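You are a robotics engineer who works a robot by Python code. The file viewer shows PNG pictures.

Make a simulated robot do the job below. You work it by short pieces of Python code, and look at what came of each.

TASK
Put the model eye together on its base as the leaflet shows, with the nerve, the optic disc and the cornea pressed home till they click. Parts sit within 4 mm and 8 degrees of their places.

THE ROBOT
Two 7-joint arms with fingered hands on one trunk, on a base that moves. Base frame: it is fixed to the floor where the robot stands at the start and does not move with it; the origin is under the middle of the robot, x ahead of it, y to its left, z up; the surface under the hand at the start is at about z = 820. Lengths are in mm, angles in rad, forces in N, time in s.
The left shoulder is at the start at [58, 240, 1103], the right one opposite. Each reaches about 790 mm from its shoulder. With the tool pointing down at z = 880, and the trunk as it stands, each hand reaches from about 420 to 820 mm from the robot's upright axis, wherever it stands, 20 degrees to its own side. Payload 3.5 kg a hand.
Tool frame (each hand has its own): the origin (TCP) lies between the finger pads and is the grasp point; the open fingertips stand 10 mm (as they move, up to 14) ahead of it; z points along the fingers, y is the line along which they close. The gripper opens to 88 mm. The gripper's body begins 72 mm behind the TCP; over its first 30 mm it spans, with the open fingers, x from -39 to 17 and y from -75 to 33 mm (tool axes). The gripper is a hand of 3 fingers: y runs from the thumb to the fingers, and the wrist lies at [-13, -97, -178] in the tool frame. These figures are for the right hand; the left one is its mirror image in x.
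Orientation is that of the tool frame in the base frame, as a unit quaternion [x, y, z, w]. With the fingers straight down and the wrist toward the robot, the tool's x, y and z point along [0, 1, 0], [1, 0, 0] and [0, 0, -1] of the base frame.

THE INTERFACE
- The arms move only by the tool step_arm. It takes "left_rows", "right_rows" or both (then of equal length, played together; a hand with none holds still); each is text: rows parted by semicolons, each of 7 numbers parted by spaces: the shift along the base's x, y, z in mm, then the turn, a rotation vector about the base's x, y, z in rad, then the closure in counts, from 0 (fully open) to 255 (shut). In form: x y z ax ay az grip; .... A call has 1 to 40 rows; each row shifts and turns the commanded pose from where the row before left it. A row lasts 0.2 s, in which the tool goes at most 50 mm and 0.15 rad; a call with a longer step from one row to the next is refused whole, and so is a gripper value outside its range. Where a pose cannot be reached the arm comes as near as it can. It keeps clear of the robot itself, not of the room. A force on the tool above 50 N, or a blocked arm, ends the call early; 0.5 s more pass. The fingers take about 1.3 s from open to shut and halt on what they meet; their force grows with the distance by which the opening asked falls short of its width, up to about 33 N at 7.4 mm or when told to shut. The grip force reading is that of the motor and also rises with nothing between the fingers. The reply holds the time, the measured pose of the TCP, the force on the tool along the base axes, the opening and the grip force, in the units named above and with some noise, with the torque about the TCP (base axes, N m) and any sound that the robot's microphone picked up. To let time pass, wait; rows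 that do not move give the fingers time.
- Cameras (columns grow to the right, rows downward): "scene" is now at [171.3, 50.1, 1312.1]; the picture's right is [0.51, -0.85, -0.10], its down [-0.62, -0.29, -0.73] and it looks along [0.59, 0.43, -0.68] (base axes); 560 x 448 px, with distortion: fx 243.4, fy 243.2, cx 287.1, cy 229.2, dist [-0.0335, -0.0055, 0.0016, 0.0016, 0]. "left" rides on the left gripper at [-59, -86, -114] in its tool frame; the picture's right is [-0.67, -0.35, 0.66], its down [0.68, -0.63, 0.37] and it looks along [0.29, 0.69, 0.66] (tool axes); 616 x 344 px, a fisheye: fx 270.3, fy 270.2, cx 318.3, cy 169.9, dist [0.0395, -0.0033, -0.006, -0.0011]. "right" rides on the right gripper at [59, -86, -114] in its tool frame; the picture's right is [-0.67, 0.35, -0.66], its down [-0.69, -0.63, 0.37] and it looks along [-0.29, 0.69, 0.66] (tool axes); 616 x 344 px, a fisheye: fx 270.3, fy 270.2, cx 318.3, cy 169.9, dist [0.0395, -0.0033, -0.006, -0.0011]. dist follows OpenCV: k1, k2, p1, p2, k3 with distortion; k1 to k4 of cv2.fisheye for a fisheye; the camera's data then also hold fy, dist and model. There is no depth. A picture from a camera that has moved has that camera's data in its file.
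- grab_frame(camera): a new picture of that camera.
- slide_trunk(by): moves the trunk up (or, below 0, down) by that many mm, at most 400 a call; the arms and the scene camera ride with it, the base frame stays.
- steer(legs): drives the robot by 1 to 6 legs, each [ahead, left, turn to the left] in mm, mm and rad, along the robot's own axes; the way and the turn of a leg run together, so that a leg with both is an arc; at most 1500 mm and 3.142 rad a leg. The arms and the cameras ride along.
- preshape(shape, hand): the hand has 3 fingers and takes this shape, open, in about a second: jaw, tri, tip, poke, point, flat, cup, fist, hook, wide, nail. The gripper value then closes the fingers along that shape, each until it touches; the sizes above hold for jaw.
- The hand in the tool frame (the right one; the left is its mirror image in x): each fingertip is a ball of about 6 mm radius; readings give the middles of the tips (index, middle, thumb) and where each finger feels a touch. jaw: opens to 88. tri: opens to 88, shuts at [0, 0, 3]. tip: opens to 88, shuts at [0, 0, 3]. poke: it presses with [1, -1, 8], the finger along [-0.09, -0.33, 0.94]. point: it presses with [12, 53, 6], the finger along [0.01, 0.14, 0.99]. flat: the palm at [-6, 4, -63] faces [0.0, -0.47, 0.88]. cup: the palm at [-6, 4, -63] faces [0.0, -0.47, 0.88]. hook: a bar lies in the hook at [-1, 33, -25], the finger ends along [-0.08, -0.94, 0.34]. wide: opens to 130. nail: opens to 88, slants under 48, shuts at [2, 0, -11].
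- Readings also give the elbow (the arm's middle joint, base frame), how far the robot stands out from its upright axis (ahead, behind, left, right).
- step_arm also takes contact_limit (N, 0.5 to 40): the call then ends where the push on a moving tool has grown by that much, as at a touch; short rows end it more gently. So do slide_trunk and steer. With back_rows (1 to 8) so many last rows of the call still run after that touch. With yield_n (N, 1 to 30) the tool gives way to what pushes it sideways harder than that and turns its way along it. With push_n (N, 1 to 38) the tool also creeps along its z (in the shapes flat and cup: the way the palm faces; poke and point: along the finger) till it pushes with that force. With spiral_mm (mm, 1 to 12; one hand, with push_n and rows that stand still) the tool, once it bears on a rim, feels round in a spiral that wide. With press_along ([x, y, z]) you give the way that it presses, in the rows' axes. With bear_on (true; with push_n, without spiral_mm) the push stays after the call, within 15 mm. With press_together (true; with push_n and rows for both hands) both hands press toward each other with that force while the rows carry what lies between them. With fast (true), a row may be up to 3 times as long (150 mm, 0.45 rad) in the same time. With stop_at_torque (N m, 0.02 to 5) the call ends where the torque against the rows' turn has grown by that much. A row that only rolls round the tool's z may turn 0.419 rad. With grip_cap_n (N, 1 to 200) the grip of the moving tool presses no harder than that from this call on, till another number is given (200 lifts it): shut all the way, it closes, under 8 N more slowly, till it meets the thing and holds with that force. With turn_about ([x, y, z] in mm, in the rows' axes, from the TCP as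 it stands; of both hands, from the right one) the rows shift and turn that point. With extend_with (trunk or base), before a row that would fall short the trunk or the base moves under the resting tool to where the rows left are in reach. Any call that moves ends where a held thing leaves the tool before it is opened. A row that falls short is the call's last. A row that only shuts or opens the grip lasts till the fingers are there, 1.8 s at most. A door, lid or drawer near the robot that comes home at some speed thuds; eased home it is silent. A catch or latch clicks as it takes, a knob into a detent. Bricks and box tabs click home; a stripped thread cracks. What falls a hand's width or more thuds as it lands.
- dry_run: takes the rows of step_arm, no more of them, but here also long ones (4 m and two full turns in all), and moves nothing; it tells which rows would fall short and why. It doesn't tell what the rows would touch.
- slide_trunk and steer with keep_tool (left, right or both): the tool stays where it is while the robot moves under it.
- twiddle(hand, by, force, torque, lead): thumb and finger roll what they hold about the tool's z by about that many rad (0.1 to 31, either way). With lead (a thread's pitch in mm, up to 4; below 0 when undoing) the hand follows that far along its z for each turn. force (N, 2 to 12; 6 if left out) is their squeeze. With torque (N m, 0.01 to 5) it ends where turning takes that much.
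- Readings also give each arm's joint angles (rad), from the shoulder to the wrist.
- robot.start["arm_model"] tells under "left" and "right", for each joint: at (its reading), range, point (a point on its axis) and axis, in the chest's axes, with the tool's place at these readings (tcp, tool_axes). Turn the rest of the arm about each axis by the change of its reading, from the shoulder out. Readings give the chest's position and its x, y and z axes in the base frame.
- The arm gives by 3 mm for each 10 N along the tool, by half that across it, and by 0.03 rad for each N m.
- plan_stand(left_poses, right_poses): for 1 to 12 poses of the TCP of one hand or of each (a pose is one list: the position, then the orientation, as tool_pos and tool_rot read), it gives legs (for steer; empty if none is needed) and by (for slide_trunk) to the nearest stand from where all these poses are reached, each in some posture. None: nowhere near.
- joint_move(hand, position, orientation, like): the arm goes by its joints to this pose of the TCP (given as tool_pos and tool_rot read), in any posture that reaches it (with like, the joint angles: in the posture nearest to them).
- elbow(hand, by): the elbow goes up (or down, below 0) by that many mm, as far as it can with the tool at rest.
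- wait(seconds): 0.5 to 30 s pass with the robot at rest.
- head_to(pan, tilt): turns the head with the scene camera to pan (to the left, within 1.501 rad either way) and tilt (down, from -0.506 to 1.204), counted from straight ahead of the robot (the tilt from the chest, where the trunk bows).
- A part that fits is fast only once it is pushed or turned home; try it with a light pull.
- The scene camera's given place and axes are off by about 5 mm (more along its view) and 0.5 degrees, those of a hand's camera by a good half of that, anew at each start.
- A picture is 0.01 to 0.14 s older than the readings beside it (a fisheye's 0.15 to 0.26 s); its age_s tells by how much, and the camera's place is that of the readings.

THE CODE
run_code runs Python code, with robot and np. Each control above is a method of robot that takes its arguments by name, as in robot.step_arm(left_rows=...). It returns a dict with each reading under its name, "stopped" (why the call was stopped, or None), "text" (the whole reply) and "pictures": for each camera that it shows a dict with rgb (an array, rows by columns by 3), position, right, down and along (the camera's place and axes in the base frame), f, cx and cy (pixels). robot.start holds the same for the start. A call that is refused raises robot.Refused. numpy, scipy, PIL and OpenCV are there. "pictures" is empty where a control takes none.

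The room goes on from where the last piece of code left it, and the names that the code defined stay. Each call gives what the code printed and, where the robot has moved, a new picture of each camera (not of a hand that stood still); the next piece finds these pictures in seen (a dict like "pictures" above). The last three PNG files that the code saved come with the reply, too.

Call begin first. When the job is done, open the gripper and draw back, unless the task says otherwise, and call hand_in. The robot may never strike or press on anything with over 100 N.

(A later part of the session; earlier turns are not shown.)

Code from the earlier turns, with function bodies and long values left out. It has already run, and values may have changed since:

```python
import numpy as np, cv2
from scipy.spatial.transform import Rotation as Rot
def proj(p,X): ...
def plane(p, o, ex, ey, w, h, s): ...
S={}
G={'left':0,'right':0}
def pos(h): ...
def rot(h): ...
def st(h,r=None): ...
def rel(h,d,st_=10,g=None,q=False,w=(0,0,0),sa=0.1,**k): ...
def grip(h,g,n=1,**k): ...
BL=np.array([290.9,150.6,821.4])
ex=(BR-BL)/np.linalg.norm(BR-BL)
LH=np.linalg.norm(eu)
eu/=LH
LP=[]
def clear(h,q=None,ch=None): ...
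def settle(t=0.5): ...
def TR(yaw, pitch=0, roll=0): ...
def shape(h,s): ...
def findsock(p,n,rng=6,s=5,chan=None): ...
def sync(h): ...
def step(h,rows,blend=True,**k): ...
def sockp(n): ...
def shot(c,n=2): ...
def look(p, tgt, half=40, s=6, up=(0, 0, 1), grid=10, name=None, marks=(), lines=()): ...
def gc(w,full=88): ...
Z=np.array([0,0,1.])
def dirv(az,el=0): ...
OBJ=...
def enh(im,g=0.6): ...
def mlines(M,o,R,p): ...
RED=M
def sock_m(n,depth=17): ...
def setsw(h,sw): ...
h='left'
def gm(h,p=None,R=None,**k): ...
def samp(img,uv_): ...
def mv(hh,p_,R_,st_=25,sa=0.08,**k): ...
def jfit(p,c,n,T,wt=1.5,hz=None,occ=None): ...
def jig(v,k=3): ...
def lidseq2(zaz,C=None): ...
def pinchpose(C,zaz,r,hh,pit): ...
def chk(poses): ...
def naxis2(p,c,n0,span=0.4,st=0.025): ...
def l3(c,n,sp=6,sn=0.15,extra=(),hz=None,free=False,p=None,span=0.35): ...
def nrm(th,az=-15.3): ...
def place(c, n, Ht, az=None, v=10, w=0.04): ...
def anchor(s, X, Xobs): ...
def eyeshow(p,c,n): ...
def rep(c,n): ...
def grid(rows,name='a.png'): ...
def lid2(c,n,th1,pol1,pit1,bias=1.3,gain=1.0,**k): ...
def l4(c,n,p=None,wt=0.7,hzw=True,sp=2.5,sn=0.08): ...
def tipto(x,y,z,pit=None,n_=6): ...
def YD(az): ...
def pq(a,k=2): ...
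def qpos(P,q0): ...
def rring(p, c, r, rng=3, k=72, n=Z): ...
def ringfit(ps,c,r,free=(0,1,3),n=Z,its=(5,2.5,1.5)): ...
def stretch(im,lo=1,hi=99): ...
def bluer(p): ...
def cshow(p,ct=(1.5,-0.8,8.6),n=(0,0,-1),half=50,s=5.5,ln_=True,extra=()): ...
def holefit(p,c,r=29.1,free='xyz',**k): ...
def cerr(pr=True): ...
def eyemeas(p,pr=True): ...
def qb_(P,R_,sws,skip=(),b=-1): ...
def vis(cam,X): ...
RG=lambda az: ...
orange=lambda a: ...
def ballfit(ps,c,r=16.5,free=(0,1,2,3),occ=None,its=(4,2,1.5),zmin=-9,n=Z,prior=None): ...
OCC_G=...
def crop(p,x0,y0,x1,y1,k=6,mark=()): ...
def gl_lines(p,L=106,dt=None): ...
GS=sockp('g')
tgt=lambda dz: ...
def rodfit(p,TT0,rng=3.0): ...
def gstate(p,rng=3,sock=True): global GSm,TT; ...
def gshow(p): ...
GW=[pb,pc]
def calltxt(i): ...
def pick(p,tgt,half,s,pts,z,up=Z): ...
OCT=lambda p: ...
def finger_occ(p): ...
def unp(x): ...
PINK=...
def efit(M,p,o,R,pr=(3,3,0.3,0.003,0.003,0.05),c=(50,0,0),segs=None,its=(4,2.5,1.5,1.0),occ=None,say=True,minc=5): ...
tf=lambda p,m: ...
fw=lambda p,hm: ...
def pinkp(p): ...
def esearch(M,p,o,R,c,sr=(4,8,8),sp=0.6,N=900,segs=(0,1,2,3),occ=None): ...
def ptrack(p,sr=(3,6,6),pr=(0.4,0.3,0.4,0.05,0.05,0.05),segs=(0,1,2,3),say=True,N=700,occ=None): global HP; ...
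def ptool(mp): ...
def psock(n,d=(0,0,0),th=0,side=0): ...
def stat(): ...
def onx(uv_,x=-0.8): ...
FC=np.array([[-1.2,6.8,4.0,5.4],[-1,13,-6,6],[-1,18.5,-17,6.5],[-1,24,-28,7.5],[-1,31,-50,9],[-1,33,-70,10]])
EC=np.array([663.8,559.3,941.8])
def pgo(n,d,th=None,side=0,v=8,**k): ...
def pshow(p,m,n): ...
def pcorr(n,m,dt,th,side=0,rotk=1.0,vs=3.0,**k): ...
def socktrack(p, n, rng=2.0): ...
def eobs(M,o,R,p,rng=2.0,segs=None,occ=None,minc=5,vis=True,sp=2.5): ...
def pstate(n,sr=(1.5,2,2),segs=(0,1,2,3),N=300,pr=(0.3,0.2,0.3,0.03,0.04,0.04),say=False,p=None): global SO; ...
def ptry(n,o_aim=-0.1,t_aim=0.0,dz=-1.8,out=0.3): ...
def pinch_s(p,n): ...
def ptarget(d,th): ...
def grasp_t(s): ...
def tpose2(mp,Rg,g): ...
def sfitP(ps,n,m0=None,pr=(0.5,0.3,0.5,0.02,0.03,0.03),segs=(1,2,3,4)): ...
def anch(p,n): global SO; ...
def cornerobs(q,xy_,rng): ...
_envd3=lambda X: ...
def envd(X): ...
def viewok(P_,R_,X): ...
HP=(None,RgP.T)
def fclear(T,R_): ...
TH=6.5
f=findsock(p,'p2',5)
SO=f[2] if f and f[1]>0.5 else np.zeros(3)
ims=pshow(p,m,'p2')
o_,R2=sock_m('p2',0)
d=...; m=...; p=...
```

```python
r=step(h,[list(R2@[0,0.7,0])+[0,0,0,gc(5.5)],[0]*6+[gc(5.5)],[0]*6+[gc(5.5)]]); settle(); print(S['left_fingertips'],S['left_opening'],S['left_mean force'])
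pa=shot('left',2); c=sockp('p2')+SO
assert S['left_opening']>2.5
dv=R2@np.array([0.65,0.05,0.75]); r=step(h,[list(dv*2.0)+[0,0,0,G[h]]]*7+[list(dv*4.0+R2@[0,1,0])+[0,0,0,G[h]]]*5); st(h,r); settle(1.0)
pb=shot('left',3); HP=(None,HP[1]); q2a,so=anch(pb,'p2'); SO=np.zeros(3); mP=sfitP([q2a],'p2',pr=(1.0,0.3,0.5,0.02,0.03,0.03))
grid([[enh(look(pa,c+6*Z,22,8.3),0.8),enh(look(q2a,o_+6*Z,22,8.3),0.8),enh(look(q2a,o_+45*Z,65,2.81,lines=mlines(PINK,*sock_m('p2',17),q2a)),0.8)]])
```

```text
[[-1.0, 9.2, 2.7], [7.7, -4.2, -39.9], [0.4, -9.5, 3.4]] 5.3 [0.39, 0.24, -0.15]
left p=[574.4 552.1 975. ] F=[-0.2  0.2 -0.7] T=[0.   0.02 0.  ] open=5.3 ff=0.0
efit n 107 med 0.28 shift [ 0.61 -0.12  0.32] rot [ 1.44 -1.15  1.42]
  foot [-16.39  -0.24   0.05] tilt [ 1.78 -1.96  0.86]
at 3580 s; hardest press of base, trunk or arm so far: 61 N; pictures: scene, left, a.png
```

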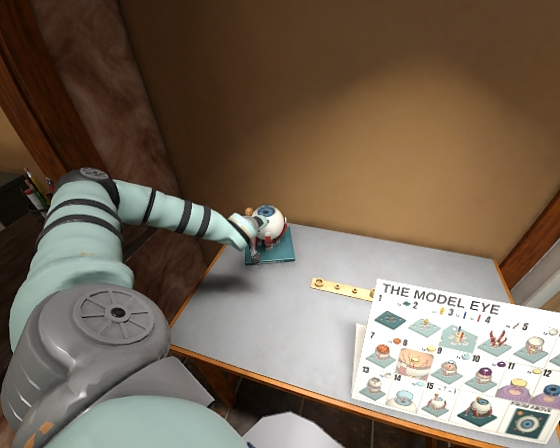

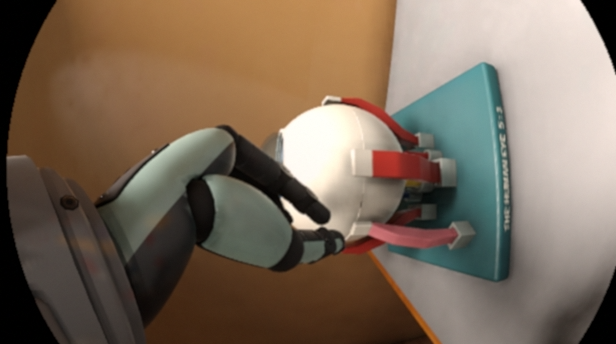

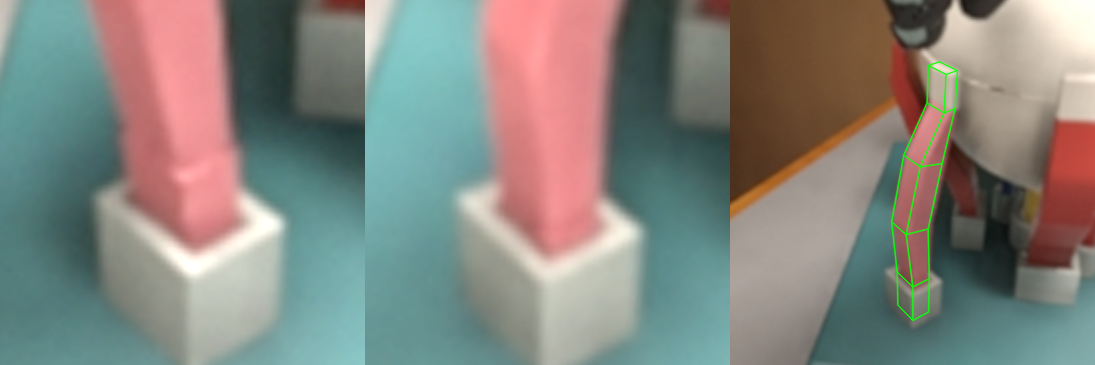

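```python
OBJ['pk2']=(list(sockp('p2')[:2]-5*dirv(164.7)[:2]),12,946)
mv(h,pos(h)+[-25,-10,50],rot(h),st_=12); shape(h,'jaw'); grip(h,0,grip_cap_n=200)
FV=[]
for P_,R_ in (((570,530,1060),TR(5,0,0)),((670,620,1075),TR(20)),((700,580,1075),TR(42)),((620,470,1010),TR(40,10,15))):
    gm(h,np.array(P_,float),R_); settle(); stat(); FV.append(shot('left',4))
grid([[enh(look(q,[662.7,559.3,925],115,2.4),0.85) for q in FV[:2]],[enh(look(q,[662.7,559.3,925],115,2.4),0.85) for q in FV[2:]]])
for q in FV[:3]: eyemeas(q)
```

```text
left p=[ 546.8  543.9 1024.2] F=[-0.8  0.1  0.4] T=[0.05 0.   0.02] open=5.3 ff=0.0
[ 0.88  1.65 -1.37  2.08  0.53 -1.17  1.52]
jaw 78.2 [[-4.5, 49.2, 1.7], [9.1, 42.3, 4.0], [-0.1, -49.4, 2.1]]
left p=[ 546.9  544.1 1023.9] F=[ 0.9  0.3 -0.1] T=[0.01 0.01 0.02] open=83.1 ff=0.2
err 0.9 mm 0.2 deg q [ 1.04  1.69 -1.29  1.83  1.35 -0.9   1.26] sw 111 ('eye4', 157) left p=[ 570.1  530.7 1060.5] F=[0.2 0.4 0.9] T=[ 0.03 -0.01  0.03] open=82.7 ff=0.1
   sw 111 [('eye4', 157), ('eye3', 160)]
err 2.5 mm 0.1 deg q [ 1.17  1.45 -1.34  1.19  1.59 -0.97  1.02] sw 107 ('eye4', 140) left p=[ 667.8  620.9 1075.8] F=[-0.3  0.7  0.1] T=[0.03 0.   0.01] open=82.7 ff=0.1
   sw 107 [('eye4', 140), ('eye3', 150)]
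err 0.9 mm 0.3 deg q [ 1.29  1.23 -1.39  1.03  1.5  -1.29  1.58] sw 104 ('bwall', 134) left p=[ 700.6  580.7 1074.9] F=[-0.3  0.2 -0.2] T=[-0.03  0.02  0.01] open=82.7 ff=0.1
   sw 104 [('bwall', 134), ('eye4', 134)]
err 1.8 mm 0.4 deg q [ 1.29  1.11 -1.56  1.52  1.37 -1.82  2.31] sw 109 ('eye3', 127) left p=[ 621.3  470.5 1008.9] F=[-0.6  0.4  0.7] T=[ 0.   -0.01 -0.01] open=82.7 ff=0.1
   sw 109 [('eye3', 127), ('eye2', 130)]
locate: none
  hole [1.86 1.01] 28.89 pupil [0.16 1.06] 9.37 hole-pupil [ 1.7  -0.05]
locate: none
  hole [2.52 0.41] 29.35 pupil [1.13 0.77] 9.51 hole-pupil [ 1.39 -0.36]
locate: none
  hole [ 1.78 -0.23] 29.11 pupil [ 0.81 -0.07] 9.39 hole-pupil [ 0.97 -0.16]
at 3599 s; hardest press of base, trunk or arm so far: 61 N; pictures: scene, left, a.png
```

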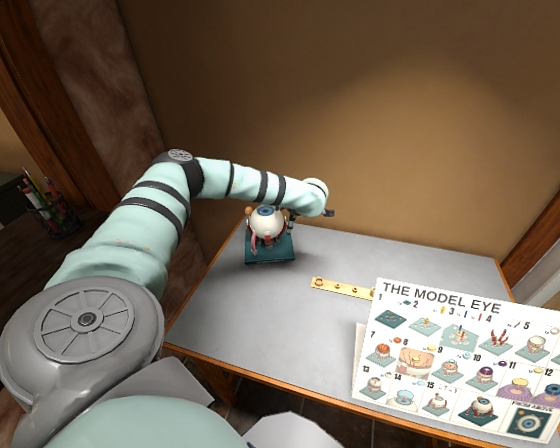

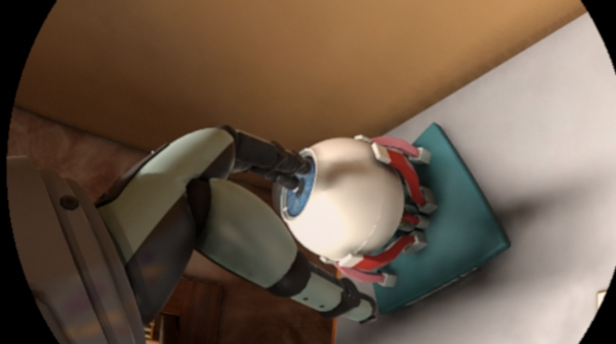

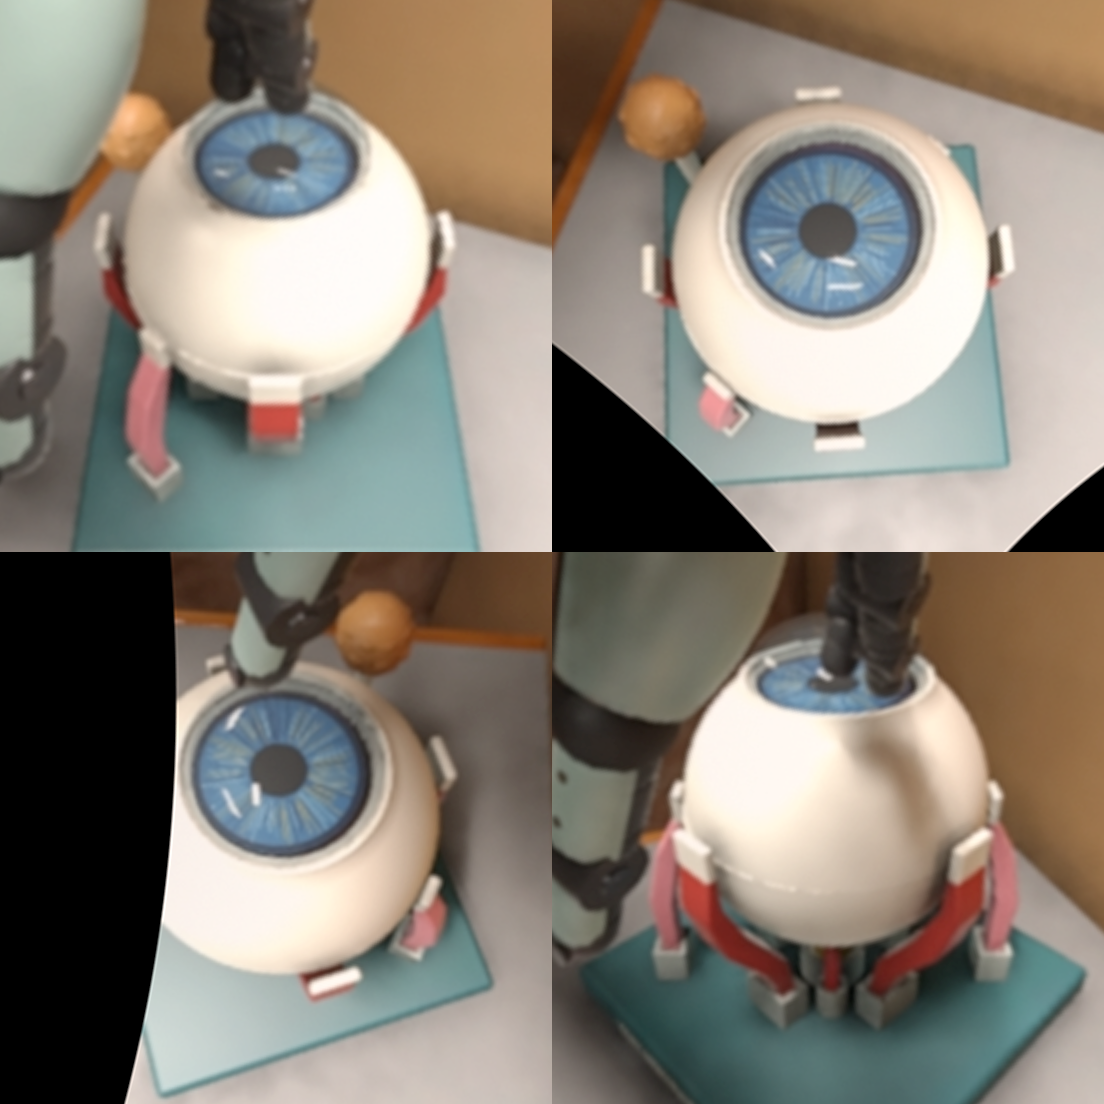

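```python
qs=[q2a]
for q in (FV[0],FV[3]):
    SO=np.zeros(3); qq,so=anch(q,'p2'); qs.append(qq); print(so)
SO=np.zeros(3); mP=sfitP(qs,'p2',m0=(None,R2),pr=(1.5,0.3,0.5,0.02,0.04,0.04),segs=(1,2,3))
cb,_=ballfit([FV[1],FV[2],GW[1]],np.array([685.6,644,949.4]),16.4,free=(0,1,2),occ=OCC_G); print(cb-GS)
print([(a_,b_) for a_,b_,_ in LP])
def leafview(q,x0,y0,w,hh,s_): return plane(q,BL+x0*ex+(LH-y0)*eu,ex,-eu,w,hh,s_)
best=lambda x,y:min(LP,key=lambda t:(t[0]-x)**2+(t[1]-y)**2)[2]
grid([[leafview(best(215,250),140,205,145,100,3.8),leafview(best(355,250),280,205,145,100,3.8)],[enh(look(FV[3],[662.7,559.3,915],(145,100),1.9),0.85),enh(look(FV[1],[662.7,559.3,930],(145,100),1.9),0.85)]])
```

```text
[-0.18  0.22  0.  ]
[ 1.57 -1.48 -0.  ]
efit n 193 med 0.27 shift [ 0.08 -0.57 -0.63] rot [ 1.78 -2.07  0.49]
  foot [-16.92  -0.64  -0.92] tilt [ 1.78 -2.07  0.49]
ball [685.91 644.36 949.64  16.4 ] 275 med 0.49
[-0.    0.21 91.84]
[(210, 150), (75, 80), (207, 80), (340, 80), (340, 168), (207, 168), (75, 168), (75, 250), (215, 250), (355, 250)]
at 3599 s; hardest press of base, trunk or arm so far: 61 N; pictures: a.png
```

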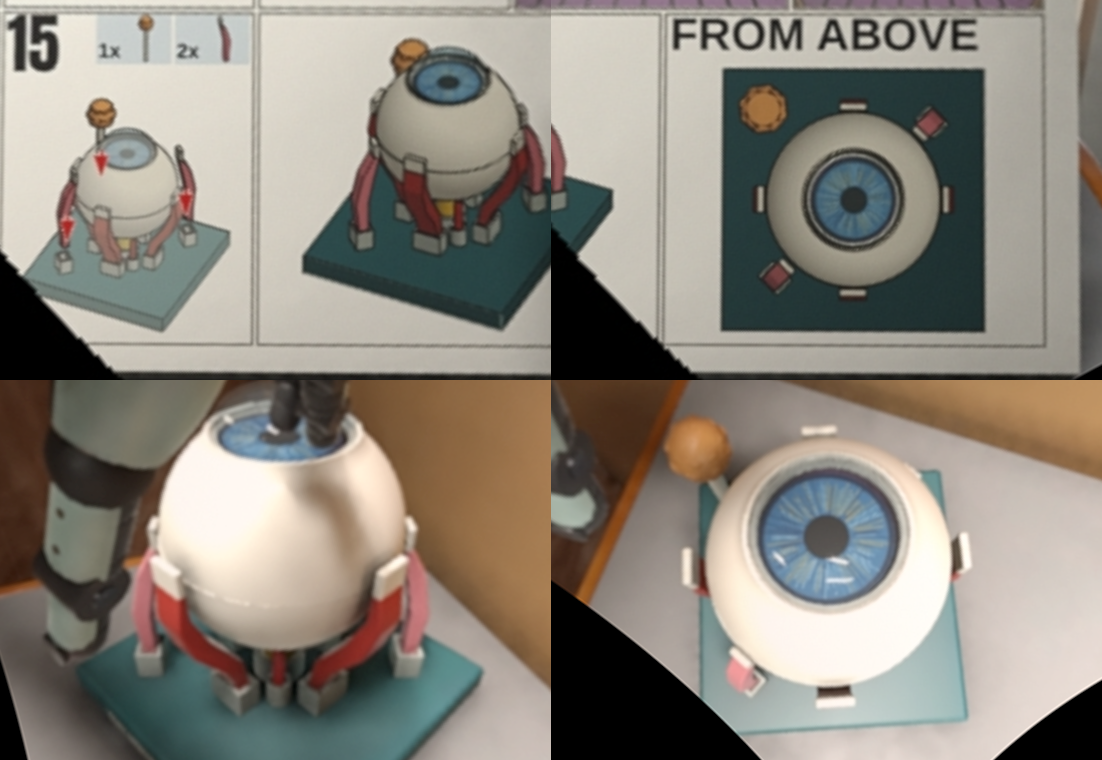

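```python
OCC=None; ims=[]
for n_,q in (('m180',FV[3]),('m270',FV[3])):
    qq=dict(q); qq['position']=q['position']-np.array([1.57,-1.48,0]); o3,R3=sock_m(n_,17); R3t=Rot.from_rotvec(R3[:,2]*np.radians(2.5)).as_matrix()@R3
    mr=efit(RED,qq,o3+(R3-R3t)@[8,0,0],R3t,pr=(1.0,0.3,0.5,0.02,0.02,0.03),c=(8,0,0),segs=[1,2,3,4,5],its=(2.5,1.5,1.0))
    dev=lambda g_:R3.T@(mr[0]+mr[1]@np.array(g_,float)-(o3+R3@np.array(g_,float)))
    print(n_,'tilt',np.degrees(Rot.from_matrix(R3.T@mr[1]).as_rotvec()),'foot',dev([0,0,0]),'middle',dev([55,16,0]),'tip',dev([111,28,0]))
    ims.append(enh(look(qq,o3+R3@[60,15,0],(45,65),4,lines=mlines(RED,*mr,qq)),0.85))
qq=qs[1]; ims.append(enh(look(qq,sockp('p2')+40*Z,(45,65),4,lines=mlines(PINK,*sock_m('p2',17),qq)),0.85)); grid([ims])
for k in range(4):
    a_=29.7+90*k; q=FV[1]; c0=np.array([662.7,559.3,954.0])+np.array([0.8,0.5,0])
    g=samp(q['rgb'].astype(np.float32),proj(q,np.array([c0+r_*dirv(a_) for r_ in np.arange(58,76,1.0)]))[None])[0].mean(1); print(int(a_),g.round().astype(int))
```

```text
efit n 104 med 0.36 shift [ 0.71 -0.03 -0.04] rot [-1.09  0.14 -0.41]
m180 tilt [-1.09  0.11  2.09] foot [ 0.71 -0.29 -0.02] middle [ 0.09  1.7  -0.45] tip [-0.38  3.73 -0.81]
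efit n 110 med 0.30 shift [ 1.3  -0.1   0.08] rot [ 1.34  1.14 -0.58]
m270 tilt [1.32 1.17 1.92] foot [ 1.31 -0.32  0.24] middle [ 0.73  1.52 -0.48] tip [ 0.29  3.4  -1.32]
29 [178 173 164 154 141 126 133 171 202 205 184 160 140 136 135 135 135 134]
119 [114  58  36  58  81  86 101 159 218 235 221 184 144 133 135 135 135 136]
209 [215 217 156  52  37  55  80 161 233 246 246 228 199 193 194 195 196 197]
299 [245 225 153  71  63  66  91 176 241 249 246 215 186 182 183 183 183 184]
at 3599 s; hardest press of base, trunk or arm so far: 61 N; pictures: a.png
```

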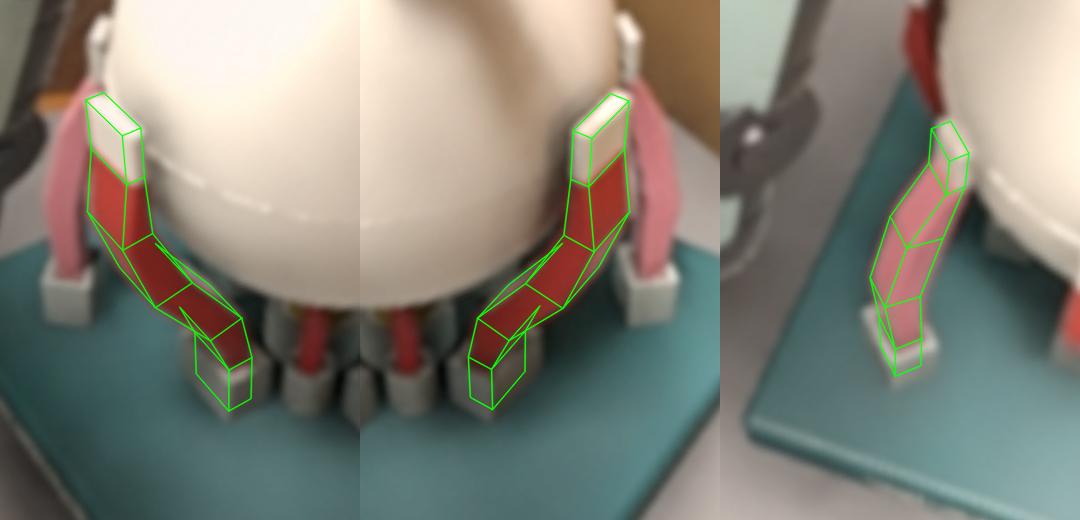

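```python
gm(h,np.array([580,420,1090.]),TR(20)); gm(h,np.array([540,370,1140.]),TR(0)); settle(2.0); stat()
print(S['left_opening'], S['left_mean force'], S['right_opening'] if 'right_opening' in S else '', min(clear('right').items(),key=lambda x:x[1]))
s=shot('scene',4); p=shot('left',3); grid([[look(s,[662.7,559.3,915],125,2.2),look(p,[662.7,559.3,915],125,2.2)]])
```

```text
err 0.9 mm 0.3 deg q [ 1.32  1.43 -1.37  1.9   1.42 -1.48  1.94] sw 103 ('leaf', 179) left p=[ 580.1  419.3 1089.5] F=[ 0.8  0.  -0.4] T=[-0.02  0.02 -0.02] open=82.7 ff=0.2
err 1.5 mm 0.1 deg q [ 1.41  1.51 -1.32  2.07  1.52 -1.39  1.66] sw 102 ('leaf', 190) left p=[ 541.4  370.6 1140. ] F=[ 0.3 -0.7  0.3] T=[ 0.04  0.   -0.03] open=82.7 ff=0.0
   sw 102 [('leaf', 190), ('ledge', 239)]
82.7 [0.22, -0.09, -0.01] 0.4 ('table', 265)
at 3608 s; hardest press of base, trunk or arm so far: 61 N; pictures: scene, left, a.png
```

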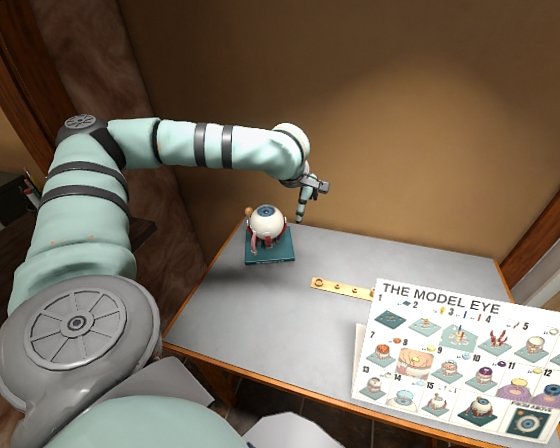

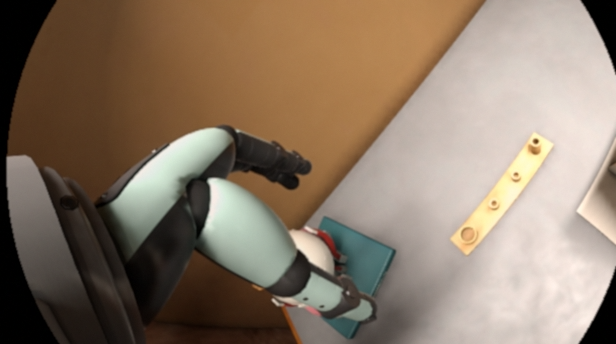

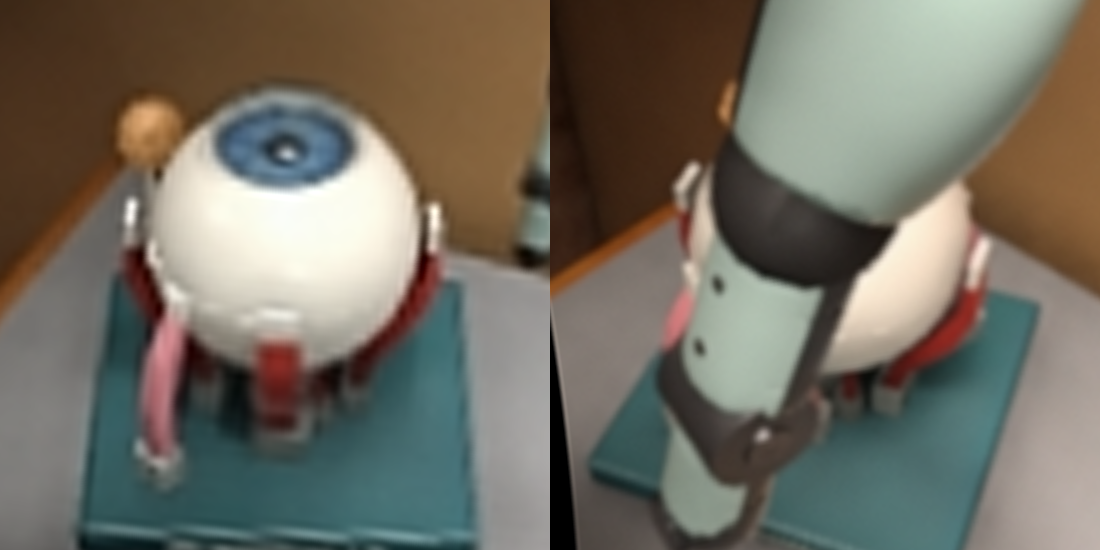

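```python
shape('right','jaw'); settle(1.0); print(S['right_opening'],S['right_mean force'] if 'right_mean force' in S else '',S['left_opening'])
```

```text
jaw 79.4 [[5.0, 43.4, 3.9], [-9.7, 41.9, 3.5], [2.3, -47.9, 1.9]]
87.3 [-0.09, -0.09, 0.04] 82.7
at 3610 s; hardest press of base, trunk or arm so far: 61 N; pictures: scene, right
```

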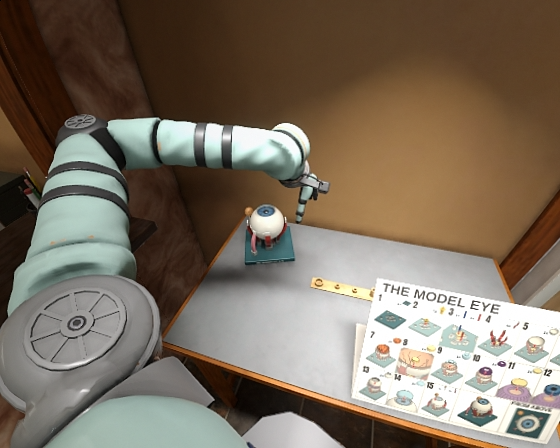

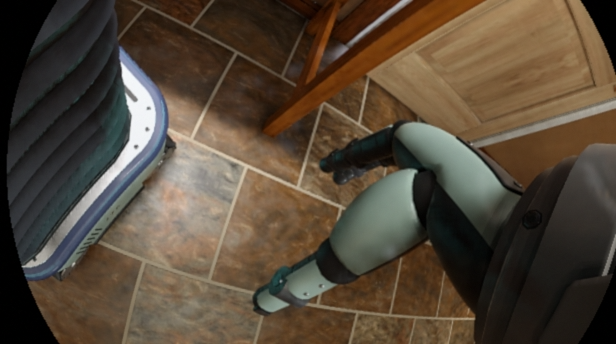

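Request:
hand_in()

```text
Handed in.
```

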